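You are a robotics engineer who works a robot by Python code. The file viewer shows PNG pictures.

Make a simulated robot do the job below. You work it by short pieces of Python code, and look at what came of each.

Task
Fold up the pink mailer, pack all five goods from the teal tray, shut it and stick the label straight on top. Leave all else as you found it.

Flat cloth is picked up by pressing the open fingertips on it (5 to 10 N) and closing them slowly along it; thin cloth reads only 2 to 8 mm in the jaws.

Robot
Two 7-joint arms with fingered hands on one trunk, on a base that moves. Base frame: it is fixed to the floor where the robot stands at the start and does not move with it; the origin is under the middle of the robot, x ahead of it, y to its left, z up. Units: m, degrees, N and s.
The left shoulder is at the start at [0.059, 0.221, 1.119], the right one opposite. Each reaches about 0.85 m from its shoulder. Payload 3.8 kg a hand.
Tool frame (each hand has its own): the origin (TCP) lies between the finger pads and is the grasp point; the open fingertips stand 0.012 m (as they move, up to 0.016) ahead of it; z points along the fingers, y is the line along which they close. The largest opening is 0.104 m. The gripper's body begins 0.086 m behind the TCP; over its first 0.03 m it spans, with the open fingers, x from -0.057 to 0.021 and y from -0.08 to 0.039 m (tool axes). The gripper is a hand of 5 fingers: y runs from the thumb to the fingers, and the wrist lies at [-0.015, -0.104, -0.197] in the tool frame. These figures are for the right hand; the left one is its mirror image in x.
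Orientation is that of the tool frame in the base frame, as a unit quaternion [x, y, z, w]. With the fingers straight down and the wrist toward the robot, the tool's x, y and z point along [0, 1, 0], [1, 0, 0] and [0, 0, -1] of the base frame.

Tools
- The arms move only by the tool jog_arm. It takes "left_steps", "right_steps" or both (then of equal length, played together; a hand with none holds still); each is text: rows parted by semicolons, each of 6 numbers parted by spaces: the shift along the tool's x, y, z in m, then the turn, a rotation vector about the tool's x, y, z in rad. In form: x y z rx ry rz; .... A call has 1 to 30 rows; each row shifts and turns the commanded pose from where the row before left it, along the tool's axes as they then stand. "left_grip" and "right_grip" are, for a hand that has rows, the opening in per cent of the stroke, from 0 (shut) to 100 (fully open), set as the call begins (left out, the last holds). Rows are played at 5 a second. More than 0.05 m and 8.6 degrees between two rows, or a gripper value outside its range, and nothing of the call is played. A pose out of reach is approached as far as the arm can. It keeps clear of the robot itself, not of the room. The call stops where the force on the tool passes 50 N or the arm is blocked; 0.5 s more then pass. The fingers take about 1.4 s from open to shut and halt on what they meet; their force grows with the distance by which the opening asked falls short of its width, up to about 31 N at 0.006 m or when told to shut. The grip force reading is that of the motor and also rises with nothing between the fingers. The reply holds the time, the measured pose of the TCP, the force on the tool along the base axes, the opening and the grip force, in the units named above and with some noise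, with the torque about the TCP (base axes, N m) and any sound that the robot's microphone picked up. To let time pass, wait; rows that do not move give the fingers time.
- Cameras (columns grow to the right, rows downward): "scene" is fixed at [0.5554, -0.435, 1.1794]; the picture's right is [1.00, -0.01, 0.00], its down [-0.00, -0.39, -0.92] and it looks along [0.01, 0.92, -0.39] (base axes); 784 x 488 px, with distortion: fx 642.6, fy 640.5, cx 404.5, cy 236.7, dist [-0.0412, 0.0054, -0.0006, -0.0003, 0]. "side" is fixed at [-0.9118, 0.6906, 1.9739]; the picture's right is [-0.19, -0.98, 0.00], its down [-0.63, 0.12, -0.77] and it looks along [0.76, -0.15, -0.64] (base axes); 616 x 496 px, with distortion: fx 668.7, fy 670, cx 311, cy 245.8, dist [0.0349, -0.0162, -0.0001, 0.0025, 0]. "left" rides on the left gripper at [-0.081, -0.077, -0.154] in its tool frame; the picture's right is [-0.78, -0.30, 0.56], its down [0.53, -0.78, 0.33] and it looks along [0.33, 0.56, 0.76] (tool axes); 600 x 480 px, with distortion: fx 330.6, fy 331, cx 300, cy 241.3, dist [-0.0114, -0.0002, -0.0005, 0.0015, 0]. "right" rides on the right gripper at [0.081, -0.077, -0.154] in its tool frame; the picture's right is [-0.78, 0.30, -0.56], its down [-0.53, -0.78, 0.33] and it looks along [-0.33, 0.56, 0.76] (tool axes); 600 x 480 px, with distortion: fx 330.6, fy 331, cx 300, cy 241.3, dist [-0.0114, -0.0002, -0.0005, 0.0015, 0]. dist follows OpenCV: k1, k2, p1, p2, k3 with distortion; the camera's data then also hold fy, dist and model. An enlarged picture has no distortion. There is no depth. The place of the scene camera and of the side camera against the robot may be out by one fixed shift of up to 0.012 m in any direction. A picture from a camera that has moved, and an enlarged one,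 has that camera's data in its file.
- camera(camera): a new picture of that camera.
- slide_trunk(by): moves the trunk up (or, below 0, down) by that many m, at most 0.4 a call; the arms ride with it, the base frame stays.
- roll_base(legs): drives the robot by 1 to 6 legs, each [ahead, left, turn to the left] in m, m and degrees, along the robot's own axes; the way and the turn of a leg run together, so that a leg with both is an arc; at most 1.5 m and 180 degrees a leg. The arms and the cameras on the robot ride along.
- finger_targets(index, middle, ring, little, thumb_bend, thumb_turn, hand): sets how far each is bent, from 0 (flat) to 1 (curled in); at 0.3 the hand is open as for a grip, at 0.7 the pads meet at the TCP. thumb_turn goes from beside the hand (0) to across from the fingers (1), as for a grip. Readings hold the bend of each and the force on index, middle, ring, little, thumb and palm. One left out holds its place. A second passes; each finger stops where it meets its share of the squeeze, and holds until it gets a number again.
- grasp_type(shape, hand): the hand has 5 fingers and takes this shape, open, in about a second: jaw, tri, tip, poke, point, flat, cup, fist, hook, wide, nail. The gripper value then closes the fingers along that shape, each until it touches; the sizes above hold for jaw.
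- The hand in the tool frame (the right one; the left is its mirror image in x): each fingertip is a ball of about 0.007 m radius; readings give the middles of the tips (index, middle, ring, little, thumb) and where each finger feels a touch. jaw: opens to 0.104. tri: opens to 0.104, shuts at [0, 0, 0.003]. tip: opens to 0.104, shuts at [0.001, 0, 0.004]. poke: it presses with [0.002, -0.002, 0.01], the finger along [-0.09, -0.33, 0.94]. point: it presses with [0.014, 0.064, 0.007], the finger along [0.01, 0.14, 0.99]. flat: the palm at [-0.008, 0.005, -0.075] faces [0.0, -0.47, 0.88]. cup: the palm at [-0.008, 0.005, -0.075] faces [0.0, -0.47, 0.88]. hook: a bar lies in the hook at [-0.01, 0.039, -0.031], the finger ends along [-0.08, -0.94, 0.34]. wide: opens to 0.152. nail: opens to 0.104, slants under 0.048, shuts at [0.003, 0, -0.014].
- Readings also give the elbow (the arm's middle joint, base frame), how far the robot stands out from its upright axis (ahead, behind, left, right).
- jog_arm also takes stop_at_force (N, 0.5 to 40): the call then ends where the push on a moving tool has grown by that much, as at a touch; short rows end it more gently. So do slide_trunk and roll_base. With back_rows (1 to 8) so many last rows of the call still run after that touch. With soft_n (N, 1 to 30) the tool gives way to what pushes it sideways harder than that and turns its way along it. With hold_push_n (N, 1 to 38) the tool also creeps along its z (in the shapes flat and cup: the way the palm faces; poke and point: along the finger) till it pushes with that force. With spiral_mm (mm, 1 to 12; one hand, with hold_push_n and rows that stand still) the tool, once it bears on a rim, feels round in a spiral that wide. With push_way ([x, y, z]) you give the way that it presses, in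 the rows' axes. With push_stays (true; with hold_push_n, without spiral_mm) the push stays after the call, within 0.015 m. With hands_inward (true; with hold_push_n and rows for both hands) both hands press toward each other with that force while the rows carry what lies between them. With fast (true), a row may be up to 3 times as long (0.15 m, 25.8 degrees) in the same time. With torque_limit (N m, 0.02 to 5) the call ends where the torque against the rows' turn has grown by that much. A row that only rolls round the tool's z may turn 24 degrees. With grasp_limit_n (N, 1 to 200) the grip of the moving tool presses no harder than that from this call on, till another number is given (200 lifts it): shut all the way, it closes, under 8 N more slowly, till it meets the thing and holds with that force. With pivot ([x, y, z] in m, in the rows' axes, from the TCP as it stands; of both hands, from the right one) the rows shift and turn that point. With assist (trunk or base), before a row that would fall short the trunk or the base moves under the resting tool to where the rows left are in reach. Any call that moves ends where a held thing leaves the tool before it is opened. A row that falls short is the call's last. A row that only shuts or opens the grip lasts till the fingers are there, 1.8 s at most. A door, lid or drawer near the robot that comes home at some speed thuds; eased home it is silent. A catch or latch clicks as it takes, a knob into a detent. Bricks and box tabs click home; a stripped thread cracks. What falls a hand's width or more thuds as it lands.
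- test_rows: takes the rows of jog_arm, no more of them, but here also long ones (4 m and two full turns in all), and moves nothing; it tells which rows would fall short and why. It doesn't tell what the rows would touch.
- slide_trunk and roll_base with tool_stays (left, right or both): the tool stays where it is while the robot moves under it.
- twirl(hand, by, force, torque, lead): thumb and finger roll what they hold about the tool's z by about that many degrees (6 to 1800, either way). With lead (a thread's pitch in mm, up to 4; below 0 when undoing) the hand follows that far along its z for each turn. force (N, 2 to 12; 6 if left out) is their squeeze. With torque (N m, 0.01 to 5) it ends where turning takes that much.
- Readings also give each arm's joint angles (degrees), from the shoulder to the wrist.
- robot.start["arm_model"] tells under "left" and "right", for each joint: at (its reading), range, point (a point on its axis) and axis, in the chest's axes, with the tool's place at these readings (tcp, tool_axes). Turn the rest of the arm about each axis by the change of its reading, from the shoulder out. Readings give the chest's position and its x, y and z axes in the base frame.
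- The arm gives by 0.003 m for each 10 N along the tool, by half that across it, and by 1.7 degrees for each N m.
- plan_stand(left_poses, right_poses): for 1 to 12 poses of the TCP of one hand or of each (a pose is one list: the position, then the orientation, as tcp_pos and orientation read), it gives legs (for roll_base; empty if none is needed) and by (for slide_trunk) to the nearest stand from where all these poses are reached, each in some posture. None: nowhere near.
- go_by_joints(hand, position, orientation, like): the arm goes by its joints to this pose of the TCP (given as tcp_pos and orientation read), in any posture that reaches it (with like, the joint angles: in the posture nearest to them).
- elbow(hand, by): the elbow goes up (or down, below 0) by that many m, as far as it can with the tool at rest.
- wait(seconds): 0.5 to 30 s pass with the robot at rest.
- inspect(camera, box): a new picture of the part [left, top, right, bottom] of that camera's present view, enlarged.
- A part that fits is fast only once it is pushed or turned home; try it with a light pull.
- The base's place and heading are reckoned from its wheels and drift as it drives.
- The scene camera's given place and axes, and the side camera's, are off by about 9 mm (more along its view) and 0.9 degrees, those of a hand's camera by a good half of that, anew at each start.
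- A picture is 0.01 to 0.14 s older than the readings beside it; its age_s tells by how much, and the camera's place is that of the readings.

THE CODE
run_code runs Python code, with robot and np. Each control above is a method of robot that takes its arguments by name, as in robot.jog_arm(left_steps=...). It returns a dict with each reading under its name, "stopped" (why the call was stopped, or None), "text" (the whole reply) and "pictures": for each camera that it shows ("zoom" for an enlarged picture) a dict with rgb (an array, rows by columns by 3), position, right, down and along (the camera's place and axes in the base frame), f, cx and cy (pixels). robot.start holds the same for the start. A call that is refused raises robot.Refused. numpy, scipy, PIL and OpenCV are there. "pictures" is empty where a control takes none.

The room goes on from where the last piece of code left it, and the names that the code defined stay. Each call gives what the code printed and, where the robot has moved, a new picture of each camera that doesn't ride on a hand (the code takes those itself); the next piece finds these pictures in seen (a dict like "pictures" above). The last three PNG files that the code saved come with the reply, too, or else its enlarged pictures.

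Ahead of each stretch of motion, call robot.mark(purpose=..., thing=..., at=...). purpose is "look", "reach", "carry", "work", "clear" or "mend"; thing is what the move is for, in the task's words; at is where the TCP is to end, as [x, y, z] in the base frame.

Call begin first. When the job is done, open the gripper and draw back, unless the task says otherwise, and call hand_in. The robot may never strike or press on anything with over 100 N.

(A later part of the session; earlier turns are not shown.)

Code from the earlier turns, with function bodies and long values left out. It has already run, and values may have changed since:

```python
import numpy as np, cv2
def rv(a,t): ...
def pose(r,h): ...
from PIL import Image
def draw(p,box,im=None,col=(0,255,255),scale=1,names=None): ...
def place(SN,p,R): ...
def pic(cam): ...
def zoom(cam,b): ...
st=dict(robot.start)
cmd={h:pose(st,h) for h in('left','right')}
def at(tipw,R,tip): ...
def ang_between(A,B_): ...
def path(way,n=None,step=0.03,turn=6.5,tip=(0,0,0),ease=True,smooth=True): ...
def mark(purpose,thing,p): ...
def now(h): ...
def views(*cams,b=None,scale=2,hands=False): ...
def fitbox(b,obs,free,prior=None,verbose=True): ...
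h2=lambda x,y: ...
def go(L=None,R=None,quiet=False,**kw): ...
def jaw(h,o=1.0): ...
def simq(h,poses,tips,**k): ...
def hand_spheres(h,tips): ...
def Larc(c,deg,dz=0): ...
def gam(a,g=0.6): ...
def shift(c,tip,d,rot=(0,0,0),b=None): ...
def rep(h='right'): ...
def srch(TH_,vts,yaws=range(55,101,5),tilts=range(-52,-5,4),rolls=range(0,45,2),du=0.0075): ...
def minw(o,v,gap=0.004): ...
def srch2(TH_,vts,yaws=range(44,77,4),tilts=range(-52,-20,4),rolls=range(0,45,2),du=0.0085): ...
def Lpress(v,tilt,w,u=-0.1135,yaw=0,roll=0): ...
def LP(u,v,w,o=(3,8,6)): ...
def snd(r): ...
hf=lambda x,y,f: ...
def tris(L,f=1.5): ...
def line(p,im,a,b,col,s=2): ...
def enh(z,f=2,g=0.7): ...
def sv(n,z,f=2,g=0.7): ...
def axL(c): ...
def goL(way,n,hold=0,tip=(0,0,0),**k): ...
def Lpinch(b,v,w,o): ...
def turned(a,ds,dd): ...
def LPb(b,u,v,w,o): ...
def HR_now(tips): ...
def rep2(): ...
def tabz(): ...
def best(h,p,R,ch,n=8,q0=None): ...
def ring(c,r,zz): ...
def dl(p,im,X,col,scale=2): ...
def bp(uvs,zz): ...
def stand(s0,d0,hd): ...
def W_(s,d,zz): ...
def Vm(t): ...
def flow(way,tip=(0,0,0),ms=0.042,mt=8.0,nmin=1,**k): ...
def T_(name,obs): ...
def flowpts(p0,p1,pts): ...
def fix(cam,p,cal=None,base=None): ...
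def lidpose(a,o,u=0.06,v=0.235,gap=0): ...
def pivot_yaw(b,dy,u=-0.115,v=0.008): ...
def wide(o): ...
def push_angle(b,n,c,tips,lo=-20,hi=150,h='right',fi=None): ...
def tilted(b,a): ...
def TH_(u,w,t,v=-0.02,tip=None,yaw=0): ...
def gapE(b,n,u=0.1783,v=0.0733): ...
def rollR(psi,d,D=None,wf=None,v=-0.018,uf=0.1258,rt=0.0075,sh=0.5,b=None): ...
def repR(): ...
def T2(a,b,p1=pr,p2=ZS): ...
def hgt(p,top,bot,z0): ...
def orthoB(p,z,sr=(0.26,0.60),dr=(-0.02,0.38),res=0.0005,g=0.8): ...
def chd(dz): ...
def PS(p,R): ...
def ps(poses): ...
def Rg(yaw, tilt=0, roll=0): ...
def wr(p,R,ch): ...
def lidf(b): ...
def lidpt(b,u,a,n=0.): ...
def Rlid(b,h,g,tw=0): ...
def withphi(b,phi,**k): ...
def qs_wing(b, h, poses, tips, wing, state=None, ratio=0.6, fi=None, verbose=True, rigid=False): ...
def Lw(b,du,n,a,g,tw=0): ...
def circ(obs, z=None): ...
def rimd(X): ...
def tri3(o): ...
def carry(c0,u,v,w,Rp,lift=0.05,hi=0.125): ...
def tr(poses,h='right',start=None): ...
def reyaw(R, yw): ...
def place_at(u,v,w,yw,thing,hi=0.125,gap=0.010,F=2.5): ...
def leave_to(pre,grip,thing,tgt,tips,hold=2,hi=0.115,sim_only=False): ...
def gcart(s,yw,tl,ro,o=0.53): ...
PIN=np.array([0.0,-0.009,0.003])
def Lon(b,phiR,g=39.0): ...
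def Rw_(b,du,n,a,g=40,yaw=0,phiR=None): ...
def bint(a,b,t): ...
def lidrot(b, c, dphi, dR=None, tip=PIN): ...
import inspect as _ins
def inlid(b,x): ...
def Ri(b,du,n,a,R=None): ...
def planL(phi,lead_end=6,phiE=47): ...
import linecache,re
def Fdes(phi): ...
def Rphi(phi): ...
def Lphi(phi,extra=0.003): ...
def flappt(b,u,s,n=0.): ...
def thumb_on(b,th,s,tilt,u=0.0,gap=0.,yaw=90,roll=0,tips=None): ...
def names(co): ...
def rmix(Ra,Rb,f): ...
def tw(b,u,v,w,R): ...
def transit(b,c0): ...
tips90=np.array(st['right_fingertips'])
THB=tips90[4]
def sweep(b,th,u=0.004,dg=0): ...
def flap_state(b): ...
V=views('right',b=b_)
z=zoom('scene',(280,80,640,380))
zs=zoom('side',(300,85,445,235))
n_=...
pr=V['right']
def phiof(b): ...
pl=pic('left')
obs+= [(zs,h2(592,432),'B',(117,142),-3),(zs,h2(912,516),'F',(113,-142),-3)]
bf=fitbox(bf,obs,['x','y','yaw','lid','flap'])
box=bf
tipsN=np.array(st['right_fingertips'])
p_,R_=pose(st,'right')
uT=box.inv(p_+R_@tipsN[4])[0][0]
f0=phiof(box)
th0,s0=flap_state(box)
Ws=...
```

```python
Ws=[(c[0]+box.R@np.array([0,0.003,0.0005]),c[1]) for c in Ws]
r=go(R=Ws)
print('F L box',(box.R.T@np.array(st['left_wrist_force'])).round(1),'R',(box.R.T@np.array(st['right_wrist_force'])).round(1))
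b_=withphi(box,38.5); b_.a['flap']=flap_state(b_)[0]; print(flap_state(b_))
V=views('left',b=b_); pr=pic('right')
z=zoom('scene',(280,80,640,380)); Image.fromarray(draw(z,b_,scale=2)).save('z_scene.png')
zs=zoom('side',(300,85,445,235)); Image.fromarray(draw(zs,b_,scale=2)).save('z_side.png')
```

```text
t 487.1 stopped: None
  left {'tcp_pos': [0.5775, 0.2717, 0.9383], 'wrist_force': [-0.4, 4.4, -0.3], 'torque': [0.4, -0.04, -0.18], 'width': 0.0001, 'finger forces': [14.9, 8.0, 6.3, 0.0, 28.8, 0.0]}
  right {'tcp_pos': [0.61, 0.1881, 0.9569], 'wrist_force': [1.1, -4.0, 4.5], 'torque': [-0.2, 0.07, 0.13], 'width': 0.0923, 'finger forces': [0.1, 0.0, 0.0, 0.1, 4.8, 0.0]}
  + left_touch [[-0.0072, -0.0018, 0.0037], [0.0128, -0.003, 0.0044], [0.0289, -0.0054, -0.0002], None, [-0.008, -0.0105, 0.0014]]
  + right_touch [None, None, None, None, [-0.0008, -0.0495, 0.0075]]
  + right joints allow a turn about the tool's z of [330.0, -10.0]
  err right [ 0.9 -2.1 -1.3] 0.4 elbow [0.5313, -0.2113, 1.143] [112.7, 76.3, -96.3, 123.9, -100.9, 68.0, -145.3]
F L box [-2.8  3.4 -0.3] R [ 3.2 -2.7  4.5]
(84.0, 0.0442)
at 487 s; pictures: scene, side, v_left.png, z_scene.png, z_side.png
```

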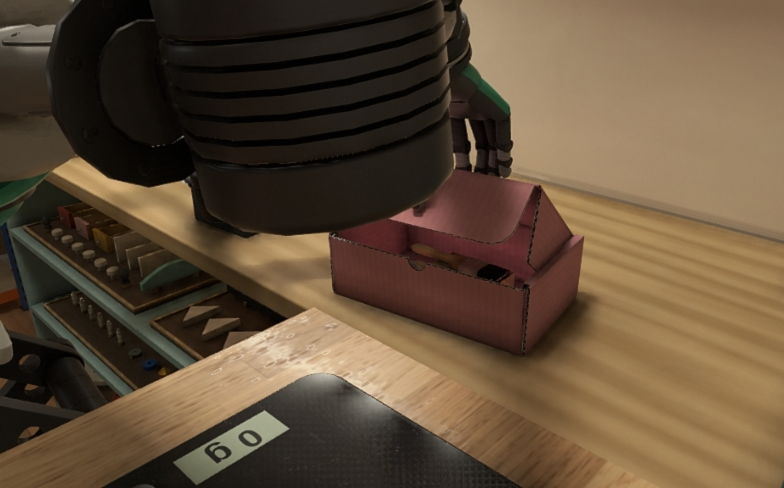

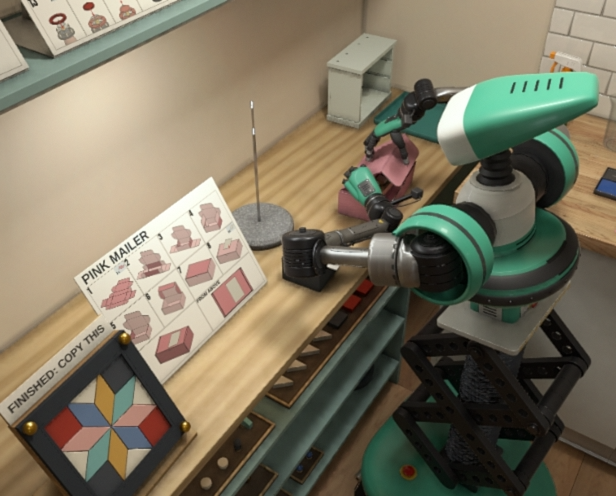

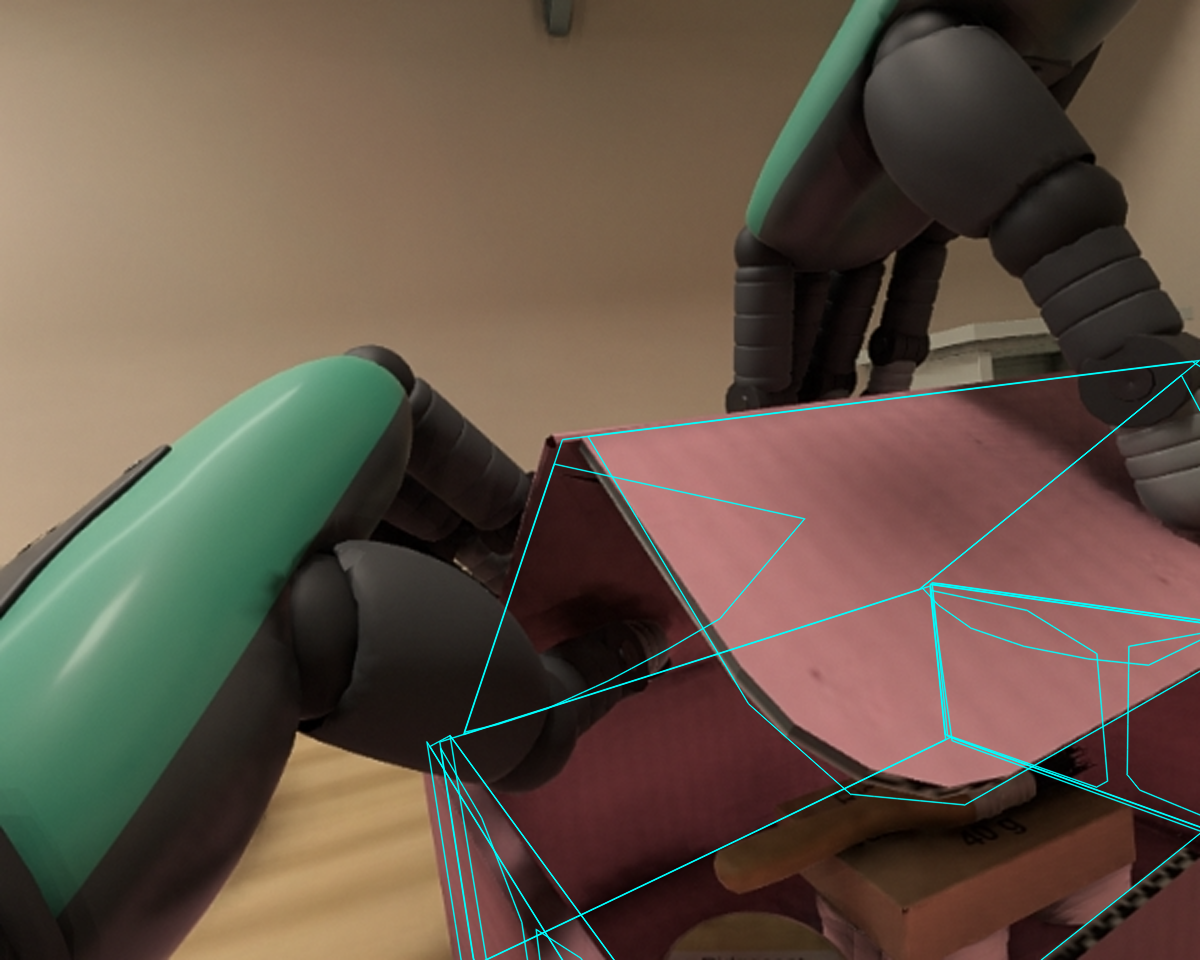

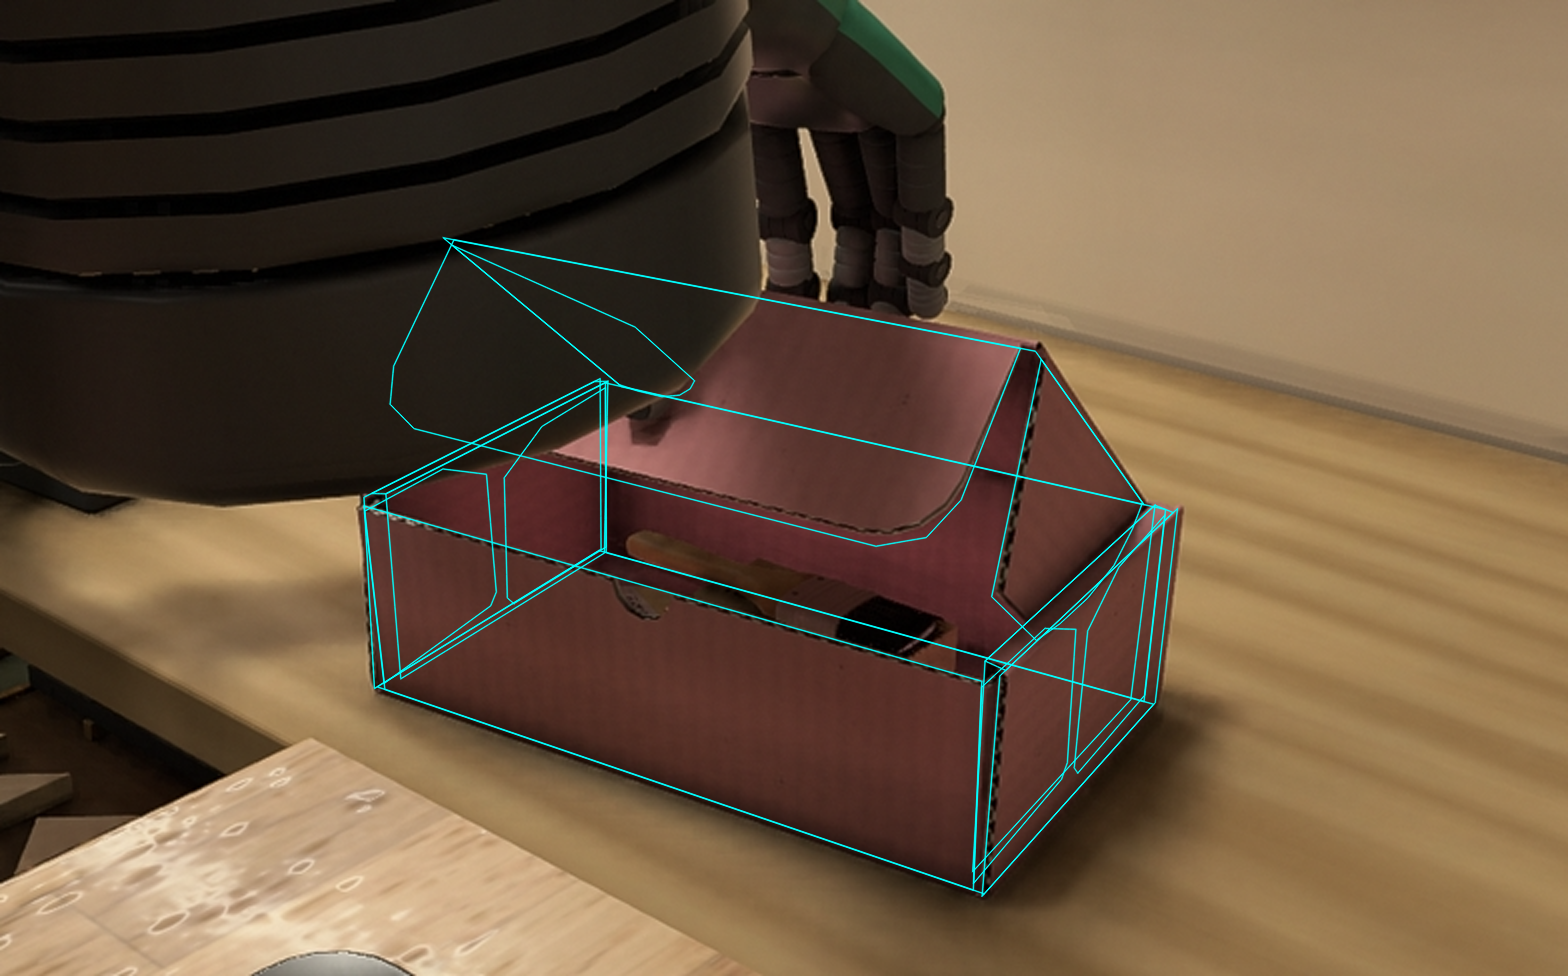

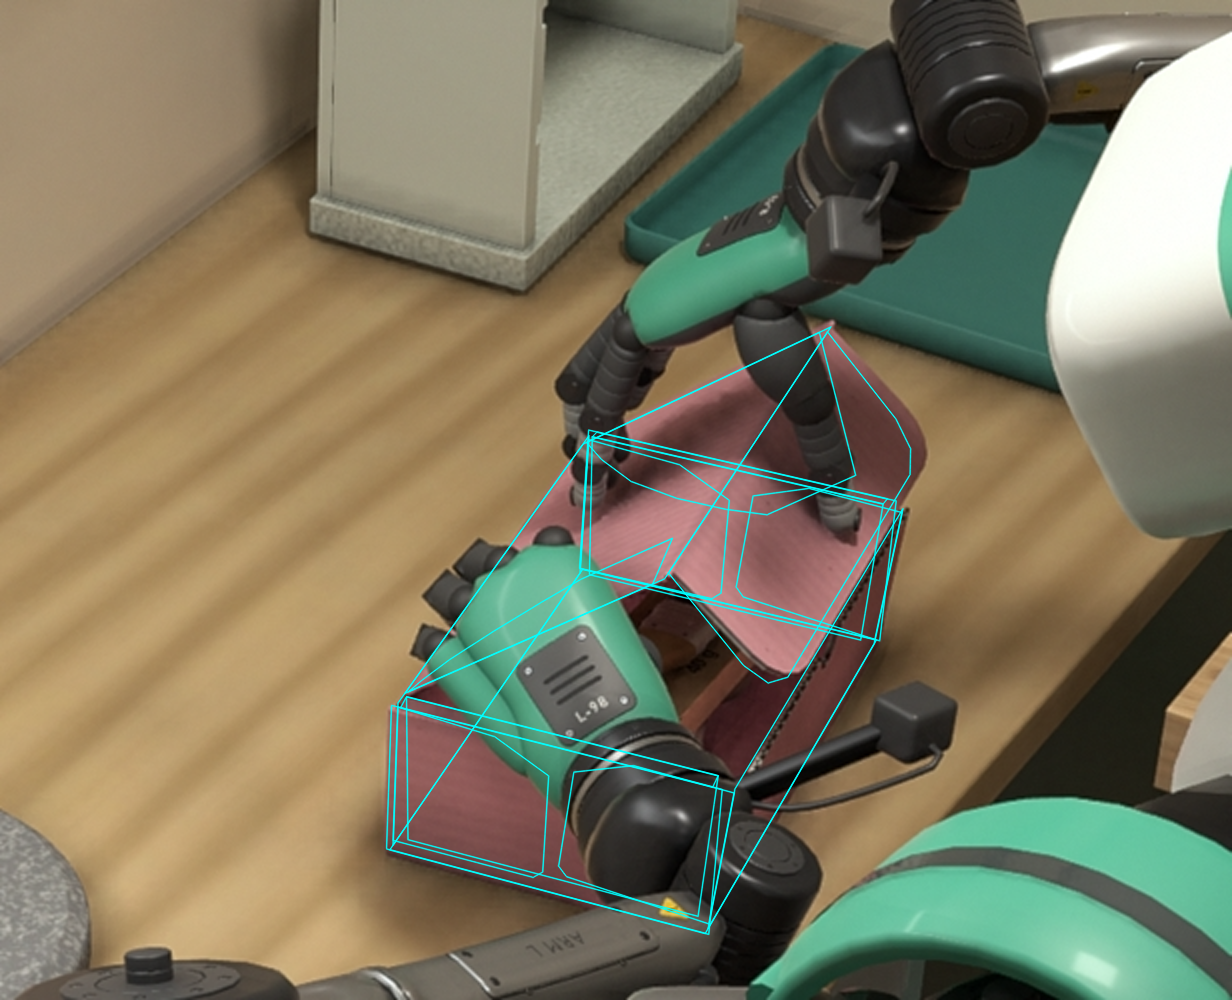

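```python
pl=V['left']
obs=[(z,h2(986,893),'floor',(117,-71),-3),(z,h2(372,690),'floor',(-117,-71),-3),(z,h2(1039,345),'lid',(105,279),-1.5),(z,h2(1001,595),'wR',(170,249),-1.5),(z,h2(360,508),'F',(-113,-142),-3),
     (zs,h2(388,850),'floor',(-117,71),-3),(zs,h2(668,574),'lid',(-105,279),-1.5),(zs,h2(831,323),'lid',(105,279),-1.5),(pl,h2(551,439),'lid',(-105,279),-1.5),(z,h2(872,528),'flap',(82,345),-1.5),(pl,h2(965,792),'flap',(-82,345),-1.5),(z,h2(1182,510),'B',(117,142),-3),(zs,h2(906,512),'F',(113,-142),-3)]
box=fitbox(withphi(box,38.7,flap=80),obs,['x','y','yaw','lid','flap']); print(phiof(box),flap_state(box))
p_,R_=pose(st,'right'); tipsN=np.array(st['right_fingertips'])
for t in tipsN: print(inlid(box,p_+R_@t).round(4))
print(tipsN[4], (box.R.T@(p_-cmd['right'][0])*1000).round(1))
```

```text
fit [0.625  0.2076 0.8243] -34.88 [0. 0. 0.] {'B': 90.0, 'lid': 51.5, 'wL': 173.0, 'eBL': 90.0, 'F': 85.5, 'eFL': 90.0, 'eFR': 89.0, 'wR': 90.0, 'oL': 90.0, 'sL': 78.0, 'iL': 102.0, 'eBR': 89.0, 'oR': 90.0, 'flap': 81.9, 'sR': 80.0, 'iR': 100.0} res mm [-0.3  3.2  0.6  1.2 -0.7 -0.4 -1.2  0.3 -0.6 -0.1 -2.3  2.2 -2.6  0.  -1.4 -0.3  0.9 -1.7  0.2  2.9  1.5 -0.7 -0.  -0.8  0.3 -1.2]
38.49540882409734 (83.1, 0.0451)
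[-0.0073  0.0632  0.0104]
[0.0094 0.0628 0.0108]
[0.0254 0.0644 0.014 ]
[0.0409 0.0772 0.0279]
[ 0.0001  0.1544 -0.045 ]
[-0.001  -0.0525  0.0027] [ 2.  -1.2 -1.3]
at 487 s; pictures: none, as the robot has not moved
```

```python
from scipy.optimize import brentq
def corner(b,th,s,nidx,u,tips):
    f=lambda tl: inlid(b,(lambda c:c[0]+c[1]@tips[0])(thumb_on(b,th,s,tl,u=u,tips=tips)))[2]-nidx
    tl=brentq(f,-30,25); return thumb_on(b,th,s,tl,u=u,tips=tips),tl
f0=phiof(box); th0,s0=flap_state(box)
c_now,tl0=corner(box,th0,s0,0.0104,0.0001,tipsN); off=cmd['right'][0]-c_now[0]
print('tilt',tl0,'off',(box.R.T@off*1000).round(1),ang_between(c_now[1],cmd['right'][1]))
Ws=[]
for df,th,s,n_,fu in[(0.1,87,0.0452,0.0104,0.3),(0.4,93,0.0455,0.0104,0.6),(0.7,99,0.0458,0.0100,0.9),(1.0,104,0.046,0.009,1),(1.0,107,0.046,0.0075,1)]:
    c,tl=corner(withphi(box,f0+df),th,s,n_,0.0001,tipsN); o=box.R.T@off; o[0]*=1-fu
    Ws.append((c[0]+box.R@o,c[1])); print(round(tl,1),box.inv(Ws[-1][0]).round(4),inlid(box,c[0]+c[1]@tipsN[0]).round(4))
_=simq('right',Ws,tipsN,box=[withphi(box,f0+1,flap=t) for t in(87,93,99,104,107)],other=now('left'),thr=0.008)
r=go(R=Ws)
print('F L box',(box.R.T@np.array(st['left_wrist_force'])).round(1),'R',(box.R.T@np.array(st['right_wrist_force'])).round(1))
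b_=withphi(box,f0+1); b_.a['flap']=flap_state(b_)[0]; print(flap_state(b_))
V=views('left',b=b_); pr=pic('right')
z=zoom('scene',(280,80,640,380)); Image.fromarray(draw(z,b_,scale=2)).save('z_scene.png')
zs=zoom('side',(300,85,445,235)); Image.fromarray(draw(zs,b_,scale=2)).save('z_side.png')
```

```text
tilt -6.566313430409833 off [-2.2  1.2  1.4] 0.06867400221996556
-6.0 [[-0.0025 -0.0216  0.132 ]] [-0.0068  0.0608  0.0105]
-5.4 [[-0.0018 -0.0184  0.1293]] [-0.0068  0.0569  0.0108]
-5.4 [[-0.0011 -0.0149  0.1262]] [-0.0068  0.0522  0.0106]
-6.1 [[-0.0009 -0.0116  0.1234]] [-0.0068  0.0476  0.0098]
-7.2 [[-0.0009 -0.0097  0.121 ]] [-0.0068  0.0441  0.0083]
   0  thumb/flap:-1 index/lid:3 middle/lid:3 ring/lid:6 
   1  thumb/flap:-1 index/lid:3 middle/lid:3 ring/lid:6 
   2  thumb/flap:-1 index/lid:3 middle/lid:3 ring/lid:6 
   3  thumb/flap:-1 index/lid:2 middle/lid:3 ring/lid:6 
   4  thumb/flap:-1 index/lid:1 middle/lid:1 ring/lid:4 thumb/lid:8 ('q', [111.0, 73.0, -97.0, 121.0, -102.0, 67.0, -145.0], 'elb', [0.16, -0.38, 0.32])
t 488.6 stopped: None
  left {'tcp_pos': [0.5772, 0.2718, 0.9384], 'wrist_force': [-0.1, 2.6, -0.2], 'torque': [0.38, -0.06, -0.16], 'width': 0.0001, 'finger forces': [14.5, 8.9, 5.6, 0.0, 28.5, 0.0]}
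  right {'tcp_pos': [0.6188, 0.1979, 0.9448], 'wrist_force': [-1.2, -2.7, 4.1], 'torque': [-0.21, 0.13, 0.05], 'width': 0.0944, 'finger forces': [0.0, 0.0, 0.0, 0.1, 4.3, 0.0]}
  + left_touch [[-0.0065, -0.0018, 0.0039], [0.0086, -0.003, 0.0051], [0.028, -0.0051, -0.0012], None, [-0.0094, -0.0098, 0.0021]]
  + right_touch [None, None, None, None, [0.0016, -0.0501, 0.0046]]
  + right joints allow a turn about the tool's z of [330.0, -10.0]
  err right [ 0.1 -2.3 -0.5] 0.5 elbow [0.5386, -0.2019, 1.1403] [111.0, 73.7, -96.9, 120.5, -101.2, 66.7, -146.0]
F L box [-1.6  2.1 -0.2] R [ 0.6 -2.9  4.1]
(101.2, 0.0472)
at 489 s; pictures: scene, side, v_left.png, z_scene.png, z_side.png
```

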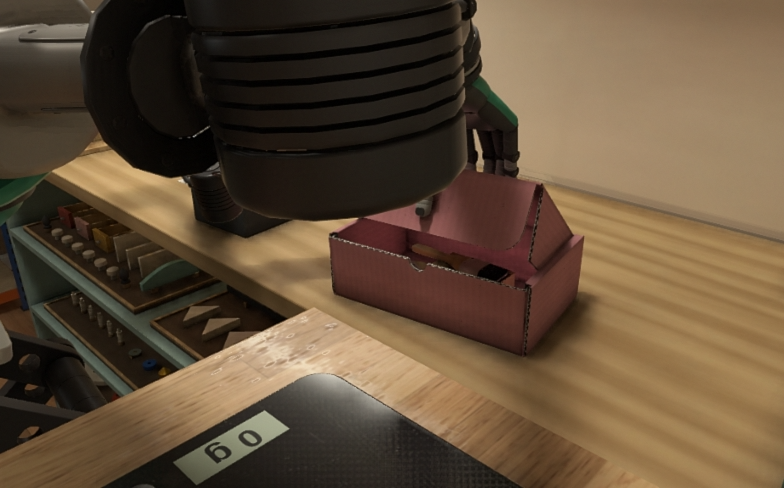

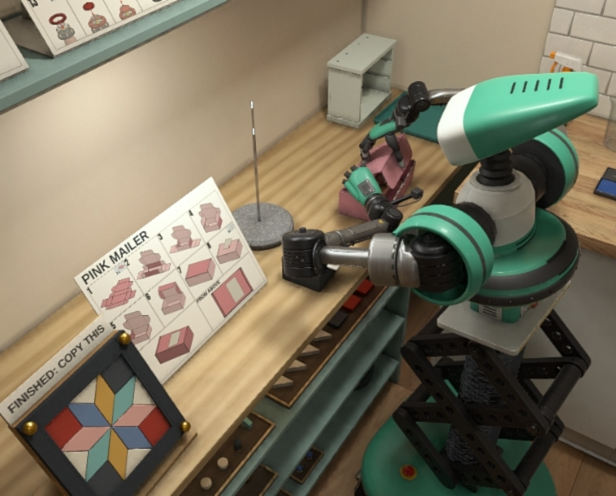

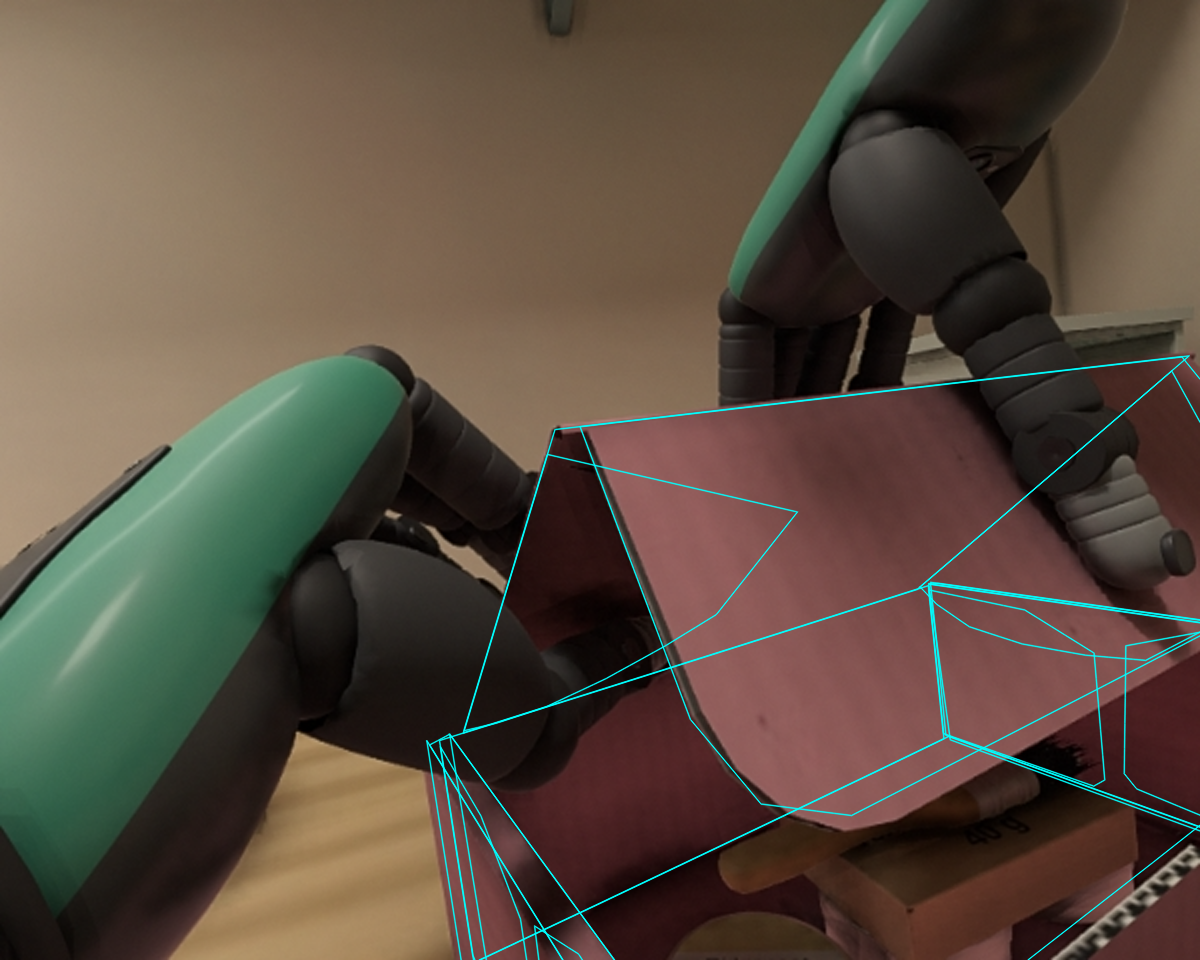

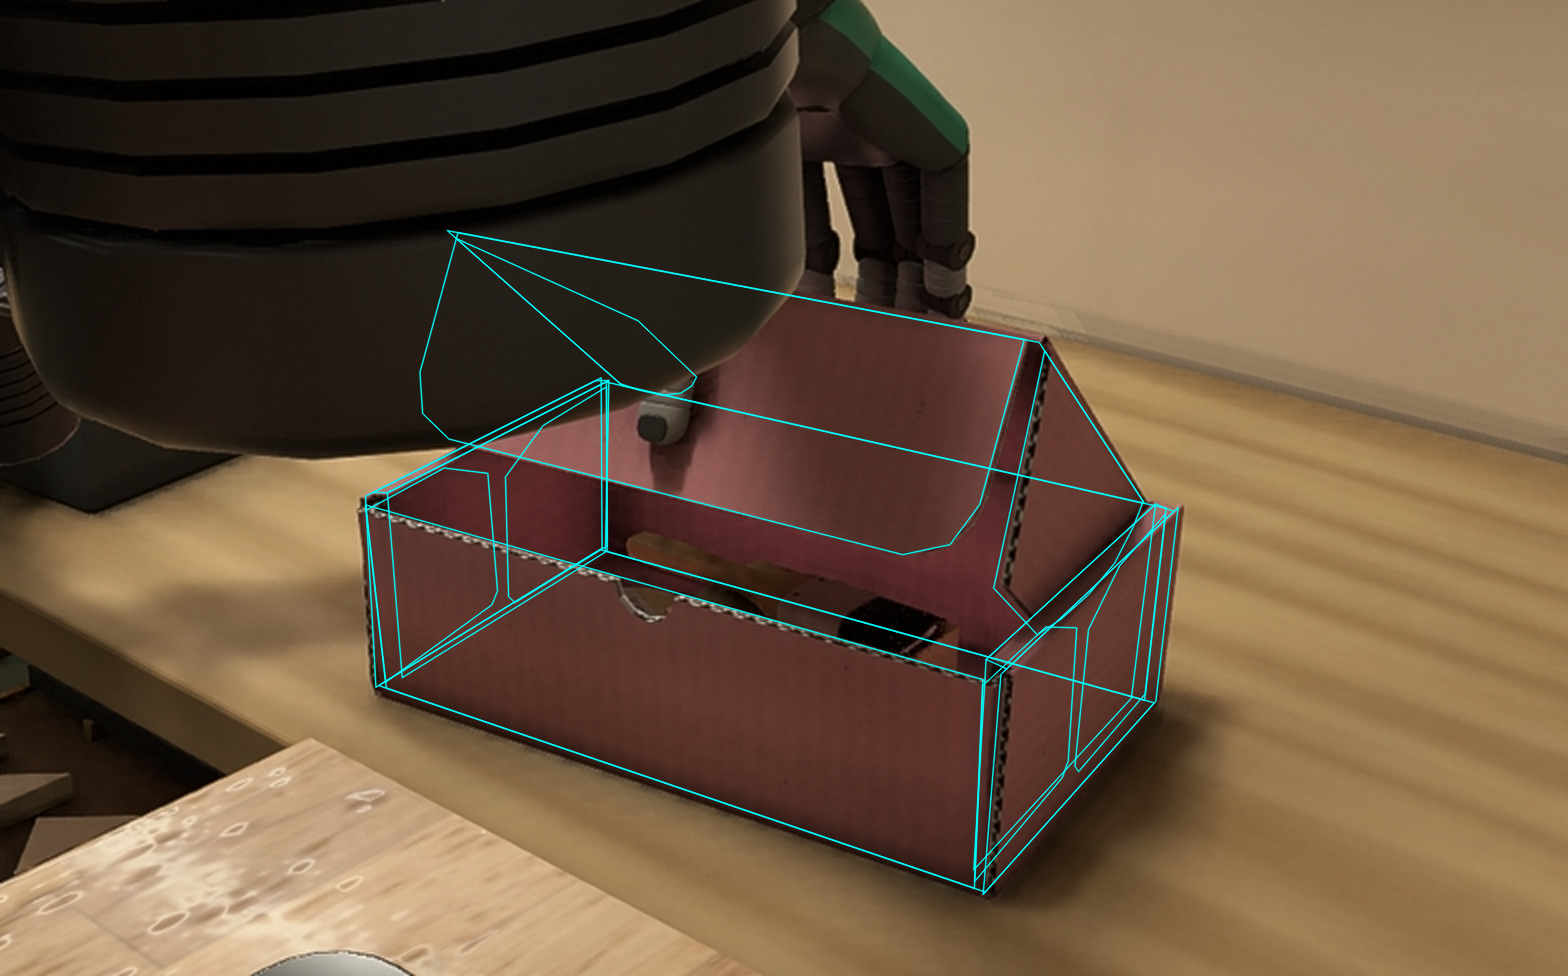

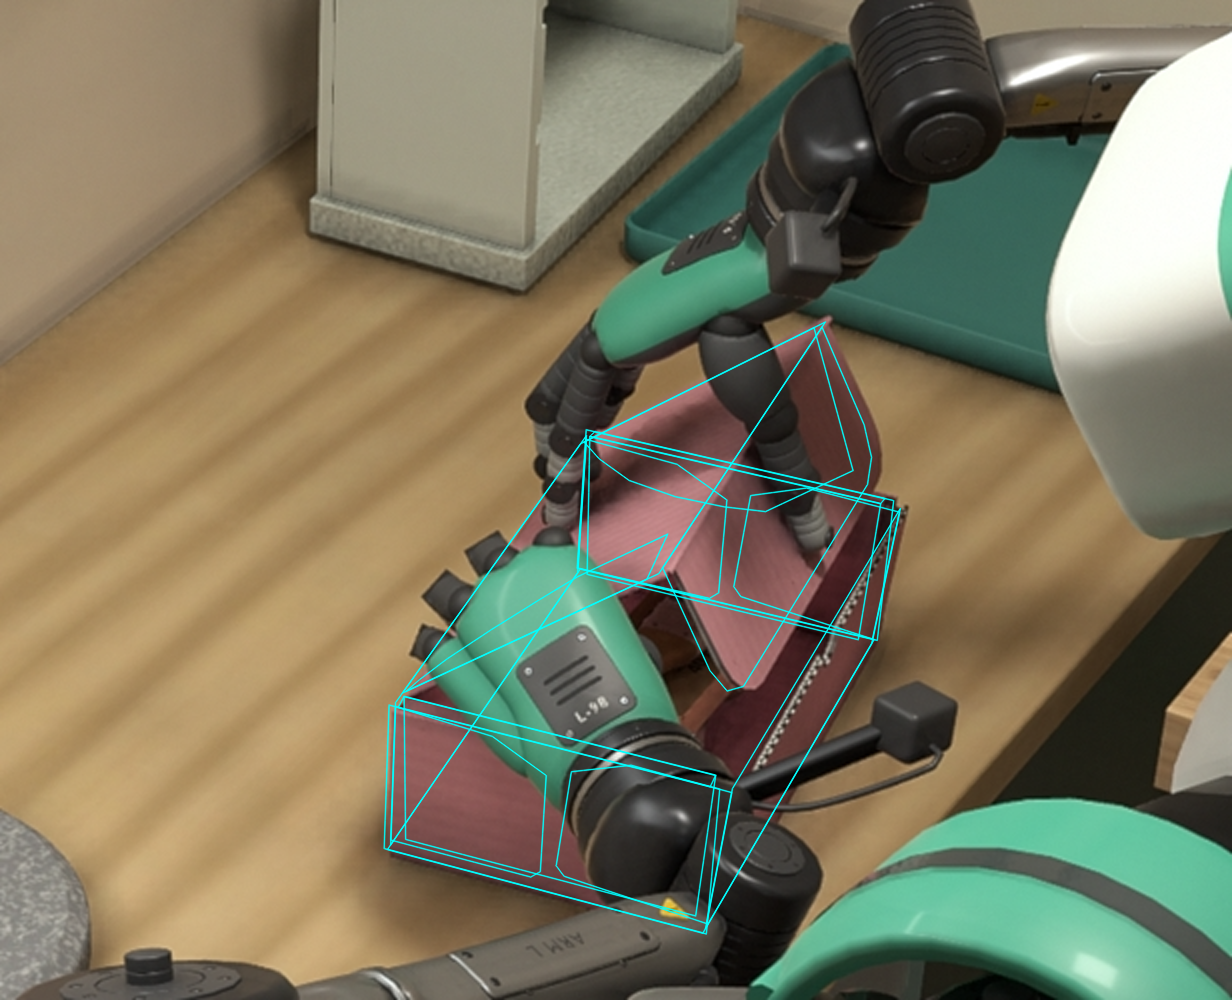

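```python
box=withphi(box,39.3,flap=101)
p_,R_=pose(st,'right'); tipsN=np.array(st['right_fingertips'])
for t in tipsN[:3]: print(inlid(box,p_+R_@t).round(4))
def tilt_about(c,tip,deg,dv=0,dw=0,b=None):
    b=b or box; x=c[0]+c[1]@tip+b.R@np.array([0,dv,dw]); return at(x,rv(b.R[:,0],np.radians(deg))@c[1],tip)
c1=tilt_about(cmd['right'],tipsN[4],-4.5,0.003,-0.0005)
print(inlid(box,c1[0]+c1[1]@tipsN[0]+p_-cmd['right'][0]).round(4))
Ws=path([cmd['right'],c1],n=3,tip=tipsN[4])
r=go(R=Ws)
print('F L box',(box.R.T@np.array(st['left_wrist_force'])).round(1),'R',(box.R.T@np.array(st['right_wrist_force'])).round(1),flap_state(box))
p_,R_=pose(st,'right'); tipsN=np.array(st['right_fingertips'])
for t in tipsN[:3]: print(inlid(box,p_+R_@t).round(4))
```

```text
[-0.0057  0.0452  0.0077]
[0.011  0.0447 0.0079]
[0.027  0.0462 0.0111]
[-0.0054  0.0384  0.0019]
t 489.7 stopped: None
  left {'tcp_pos': [0.5789, 0.2723, 0.9389], 'wrist_force': [1.2, 4.0, 1.8], 'torque': [0.38, -0.1, -0.14], 'width': 0.0001, 'finger forces': [15.7, 9.4, 5.4, 0.0, 27.3, 0.0]}
  right {'tcp_pos': [0.6211, 0.2017, 0.9415], 'wrist_force': [-1.7, -2.0, 8.2], 'torque': [0.16, -0.15, 0.02], 'width': 0.0916, 'finger forces': [1.7, 3.8, 0.0, 0.0, 4.2, 0.0]}
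  + left_touch [[-0.0062, -0.002, 0.0038], [0.0097, -0.0032, 0.0041], [0.0265, -0.0044, -0.0026], None, [-0.0104, -0.0098, 0.0012]]
  + right_touch [[0.0058, 0.0529, 0.0076], [-0.0128, 0.055, 0.0104], None, None, [0.0004, -0.0488, 0.0039]]
  + right joints allow a turn about the tool's z of [330.0, -10.0]
  err right [ 1.  -0.5  1.1] 0.8 elbow [0.5439, -0.185, 1.1432] [110.8, 70.5, -96.9, 117.1, -99.0, 69.4, -146.9]
F L box [-1.3  4.   1.8] R [-0.3 -2.6  8.2] (108.2, 0.0431)
[-0.0058  0.0382  0.005 ]
[0.0108 0.0379 0.0058]
[0.0268 0.0392 0.0086]
at 490 s; pictures: scene, side
```

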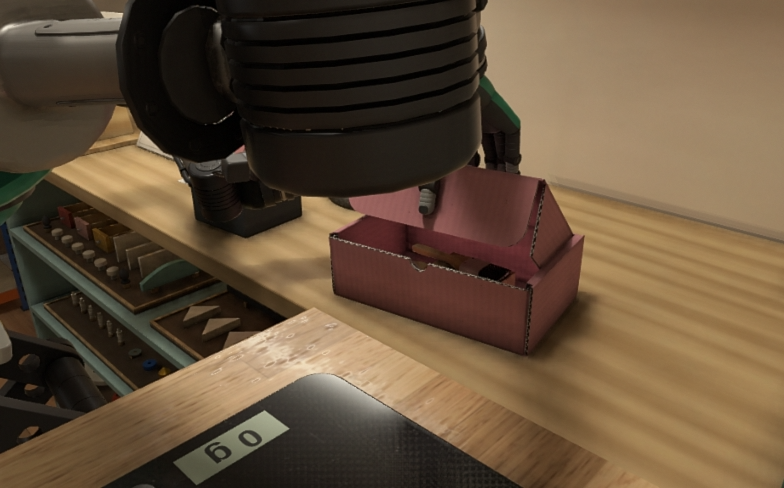

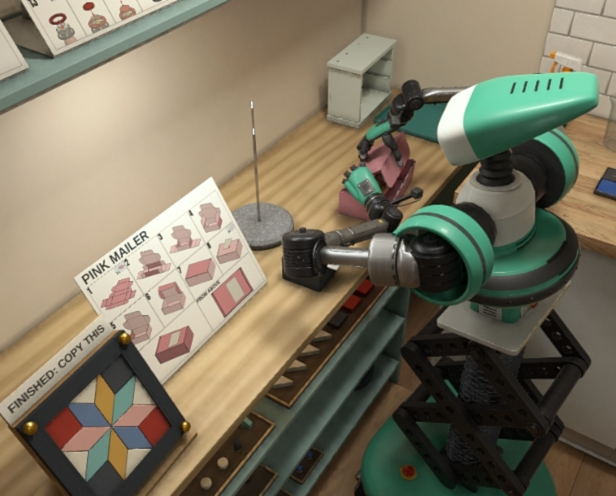

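```python
pl=pic('left'); z=zoom('scene',(280,80,640,380)); zs=zoom('side',(300,85,445,235))
b_=withphi(box,40,flap=104); b_.c=b_.c+b_.R@np.array([0,0.0015,0])
Image.fromarray(draw(pl,b_,scale=2)).save('v_left.png');Image.fromarray(draw(z,b_,scale=2)).save('z_scene.png')
box=b_
pLm,RLm=pose(st,'left'); tL=np.array(st['left_fingertips'])
print('thumb',inlid(box,pLm+RLm@tL[4]).round(4),'idx',inlid(box,pLm+RLm@tL[0]).round(4))
U_,A_,N_=lidf(box); print('tool axes in lid frame',(np.array([U_,A_,N_])@RLm).round(2))
t30=np.array(jaw('left',0.30)); print(t30.round(3))
SRn=now('right')
def Lth(u,a,n,R=None,tips=None): return at(lidpt(box,u,a,n),RLm if R is None else R,(t30 if tips is None else tips)[4])
for u,a,n in[(-0.070,0.062,-0.019),(-0.076,0.072,-0.025),(-0.088,0.082,-0.031),(-0.102,0.088,-0.034),(-0.118,0.09,-0.034),(-0.14,0.09,-0.033)]:
    c=Lth(u,a,n); S,N=place(hand_spheres('left',t30),*c); 
    e=[e for e in np.arange(175,85,-1.) if (box.copy(wL=e).dist('wL',S[N=='thumb',:3])-S[N=='thumb',3]).min()<0]
    e=min(e[0]+1,175) if e else 90
    print((u,a,n),'wing',e); _=simq('left',[c],t30,box=box.copy(wL=e),other=SRn,thr=0.015)
```

```text
thumb [-0.0687  0.0681 -0.0137] idx [-0.0669  0.064   0.0021]
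tool axes in lid frame [[-0.62  0.09  0.78]
 [-0.79  0.02 -0.62]
 [ 0.07  1.   -0.06]]
[[-0.006  0.023  0.007]
 [ 0.011  0.023  0.007]
 [ 0.027  0.024  0.003]
 [ 0.042  0.024 -0.011]
 [-0.    -0.024  0.006]]
(-0.07, 0.062, -0.019) wing 170.0
   0  thumb/wL:0 thumb/lid:10 ('q', [85.0, 18.0, -108.0, 111.0, -34.0, -73.0, 135.0], 'elb', [-0.54, -0.02, 0.22])
(-0.076, 0.072, -0.025) wing 159.0
   0  thumb/wL:0 index/lid:12 middle/lid:13 thumb/flap:14 ('q', [85.0, 19.0, -108.0, 113.0, -34.0, -75.0, 134.0], 'elb', [-0.55, -0.02, 0.22])
(-0.088, 0.082, -0.031) wing 141.0
   0  thumb/wL:0 index/lid:6 middle/lid:7 ring/lid:10 ring/wL:13 thumb/flap:15 ('q', [85.0, 20.0, -109.0, 117.0, -35.0, -77.0, 133.0], 'elb', [-0.56, -0.02, 0.21])
(-0.102, 0.088, -0.034) wing 118.0
   0  thumb/wL:0 index/lid:3 middle/lid:4 middle/wL:8 ring/lid:10 index/wL:11 ring/wL:12 ('q', [85.0, 22.0, -109.0, 120.0, -35.0, -78.0, 133.0], 'elb', [-0.57, -0.02, 0.22])
(-0.118, 0.09, -0.034) wing 90.0
   0  thumb/wL:1 index/lid:3 index/wL:6 middle/lid:10 middle/wL:10 ('q', [85.0, 25.0, -110.0, 123.0, -36.0, -78.0, 133.0], 'elb', [-0.58, -0.02, 0.22])
(-0.14, 0.09, -0.033) wing 90
   0   ('q', [86.0, 30.0, -112.0, 127.0, -38.0, -78.0, 133.0], 'elb', [-0.6, -0.02, 0.22])
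at 490 s; pictures: v_left.png, z_scene.png
```

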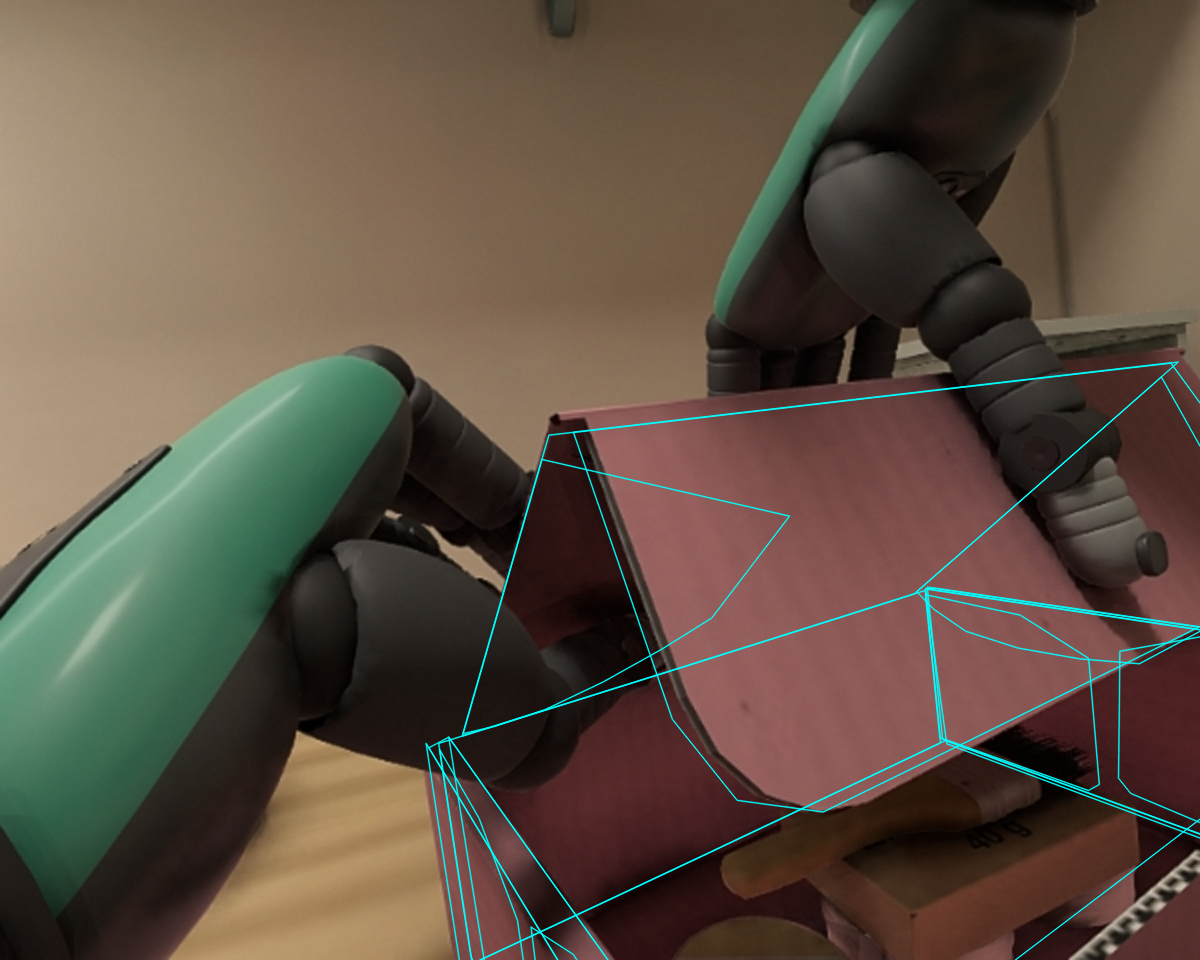

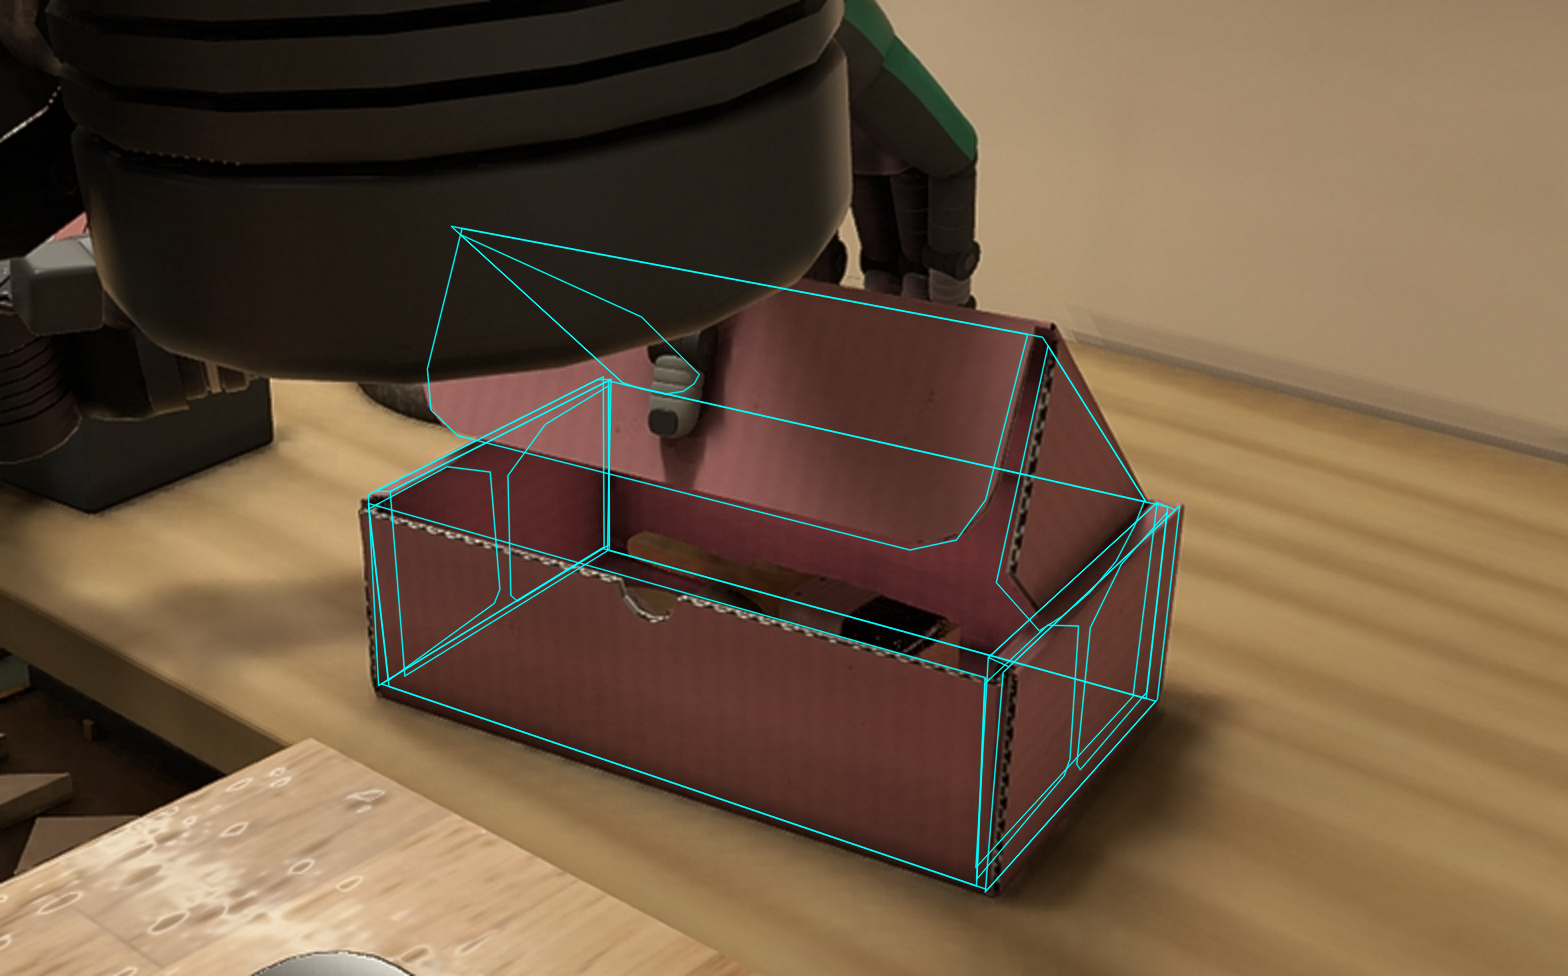

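```python
box.c=box.c-box.R@np.array([0,0.0012,0]); box=withphi(box,41.3,flap=103)
t40=np.array(jaw('left',0.40))
cmd['left']=(pLm-np.array(st['left_wrist_force'])*0.0005,RLm)
c1=Lth(-0.072,0.071,-0.021,tips=t40)
print((RLm.T@(c1[0]-cmd['left'][0])*1000).round(1))
mark('clear','lid and left wing of the pink mailer',Lth(-0.16,0.095,-0.025,tips=t40)[0])
r=go(L=path([cmd['left'],c1],n=3,ease=False),left_grip=40)
print('F L box',(box.R.T@np.array(st['left_wrist_force'])).round(1),'R',(box.R.T@np.array(st['right_wrist_force'])).round(1),st['right_finger forces'],flap_state(box))
pl=pic('left'); z=zoom('scene',(280,80,640,380))
Image.fromarray(draw(pl,box,scale=2)).save('v_left.png');Image.fromarray(draw(z,box,scale=2)).save('z_scene.png')
```

```text
[-10.7  10.7 -10.1]
t 491.5 stopped: None
  left {'tcp_pos': [0.5758, 0.2686, 0.954], 'wrist_force': [-0.2, -0.6, -1.0], 'torque': [-0.03, 0.0, 0.01], 'width': 0.0495, 'finger forces': [0.1, 0.0, 0.1, 0.1, 1.0, 0.0]}
  right {'tcp_pos': [0.6204, 0.2004, 0.9418], 'wrist_force': [-0.4, -0.9, 7.7], 'torque': [0.21, -0.16, -0.01], 'width': 0.0984, 'finger forces': [1.8, 2.6, 0.5, 0.0, 5.9, 0.1]}
  + left_touch [None, None, None, None, [0.0015, -0.0353, 0.0045]]
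  + right_touch [[0.0057, 0.0527, 0.0086], [-0.012, 0.0542, 0.0102], [-0.0268, 0.0472, 0.0057], None, [0.0016, -0.0419, -0.0239]]
  + left joints allow a turn about the tool's z of [190.0, -130.0]
  err left [ 0.5  1.9 -1.6] 0.7 elbow [0.164, 0.5071, 1.042] [84.8, 18.7, -106.5, 112.5, -32.5, -73.1, 133.8]
F L box [ 0.2 -0.6 -1. ] R [ 0.2 -1.   7.7] [1.8, 2.6, 0.5, 0.0, 5.9, 0.1] (100.5, 0.051)
at 492 s; pictures: scene, side, v_left.png, z_scene.png
```

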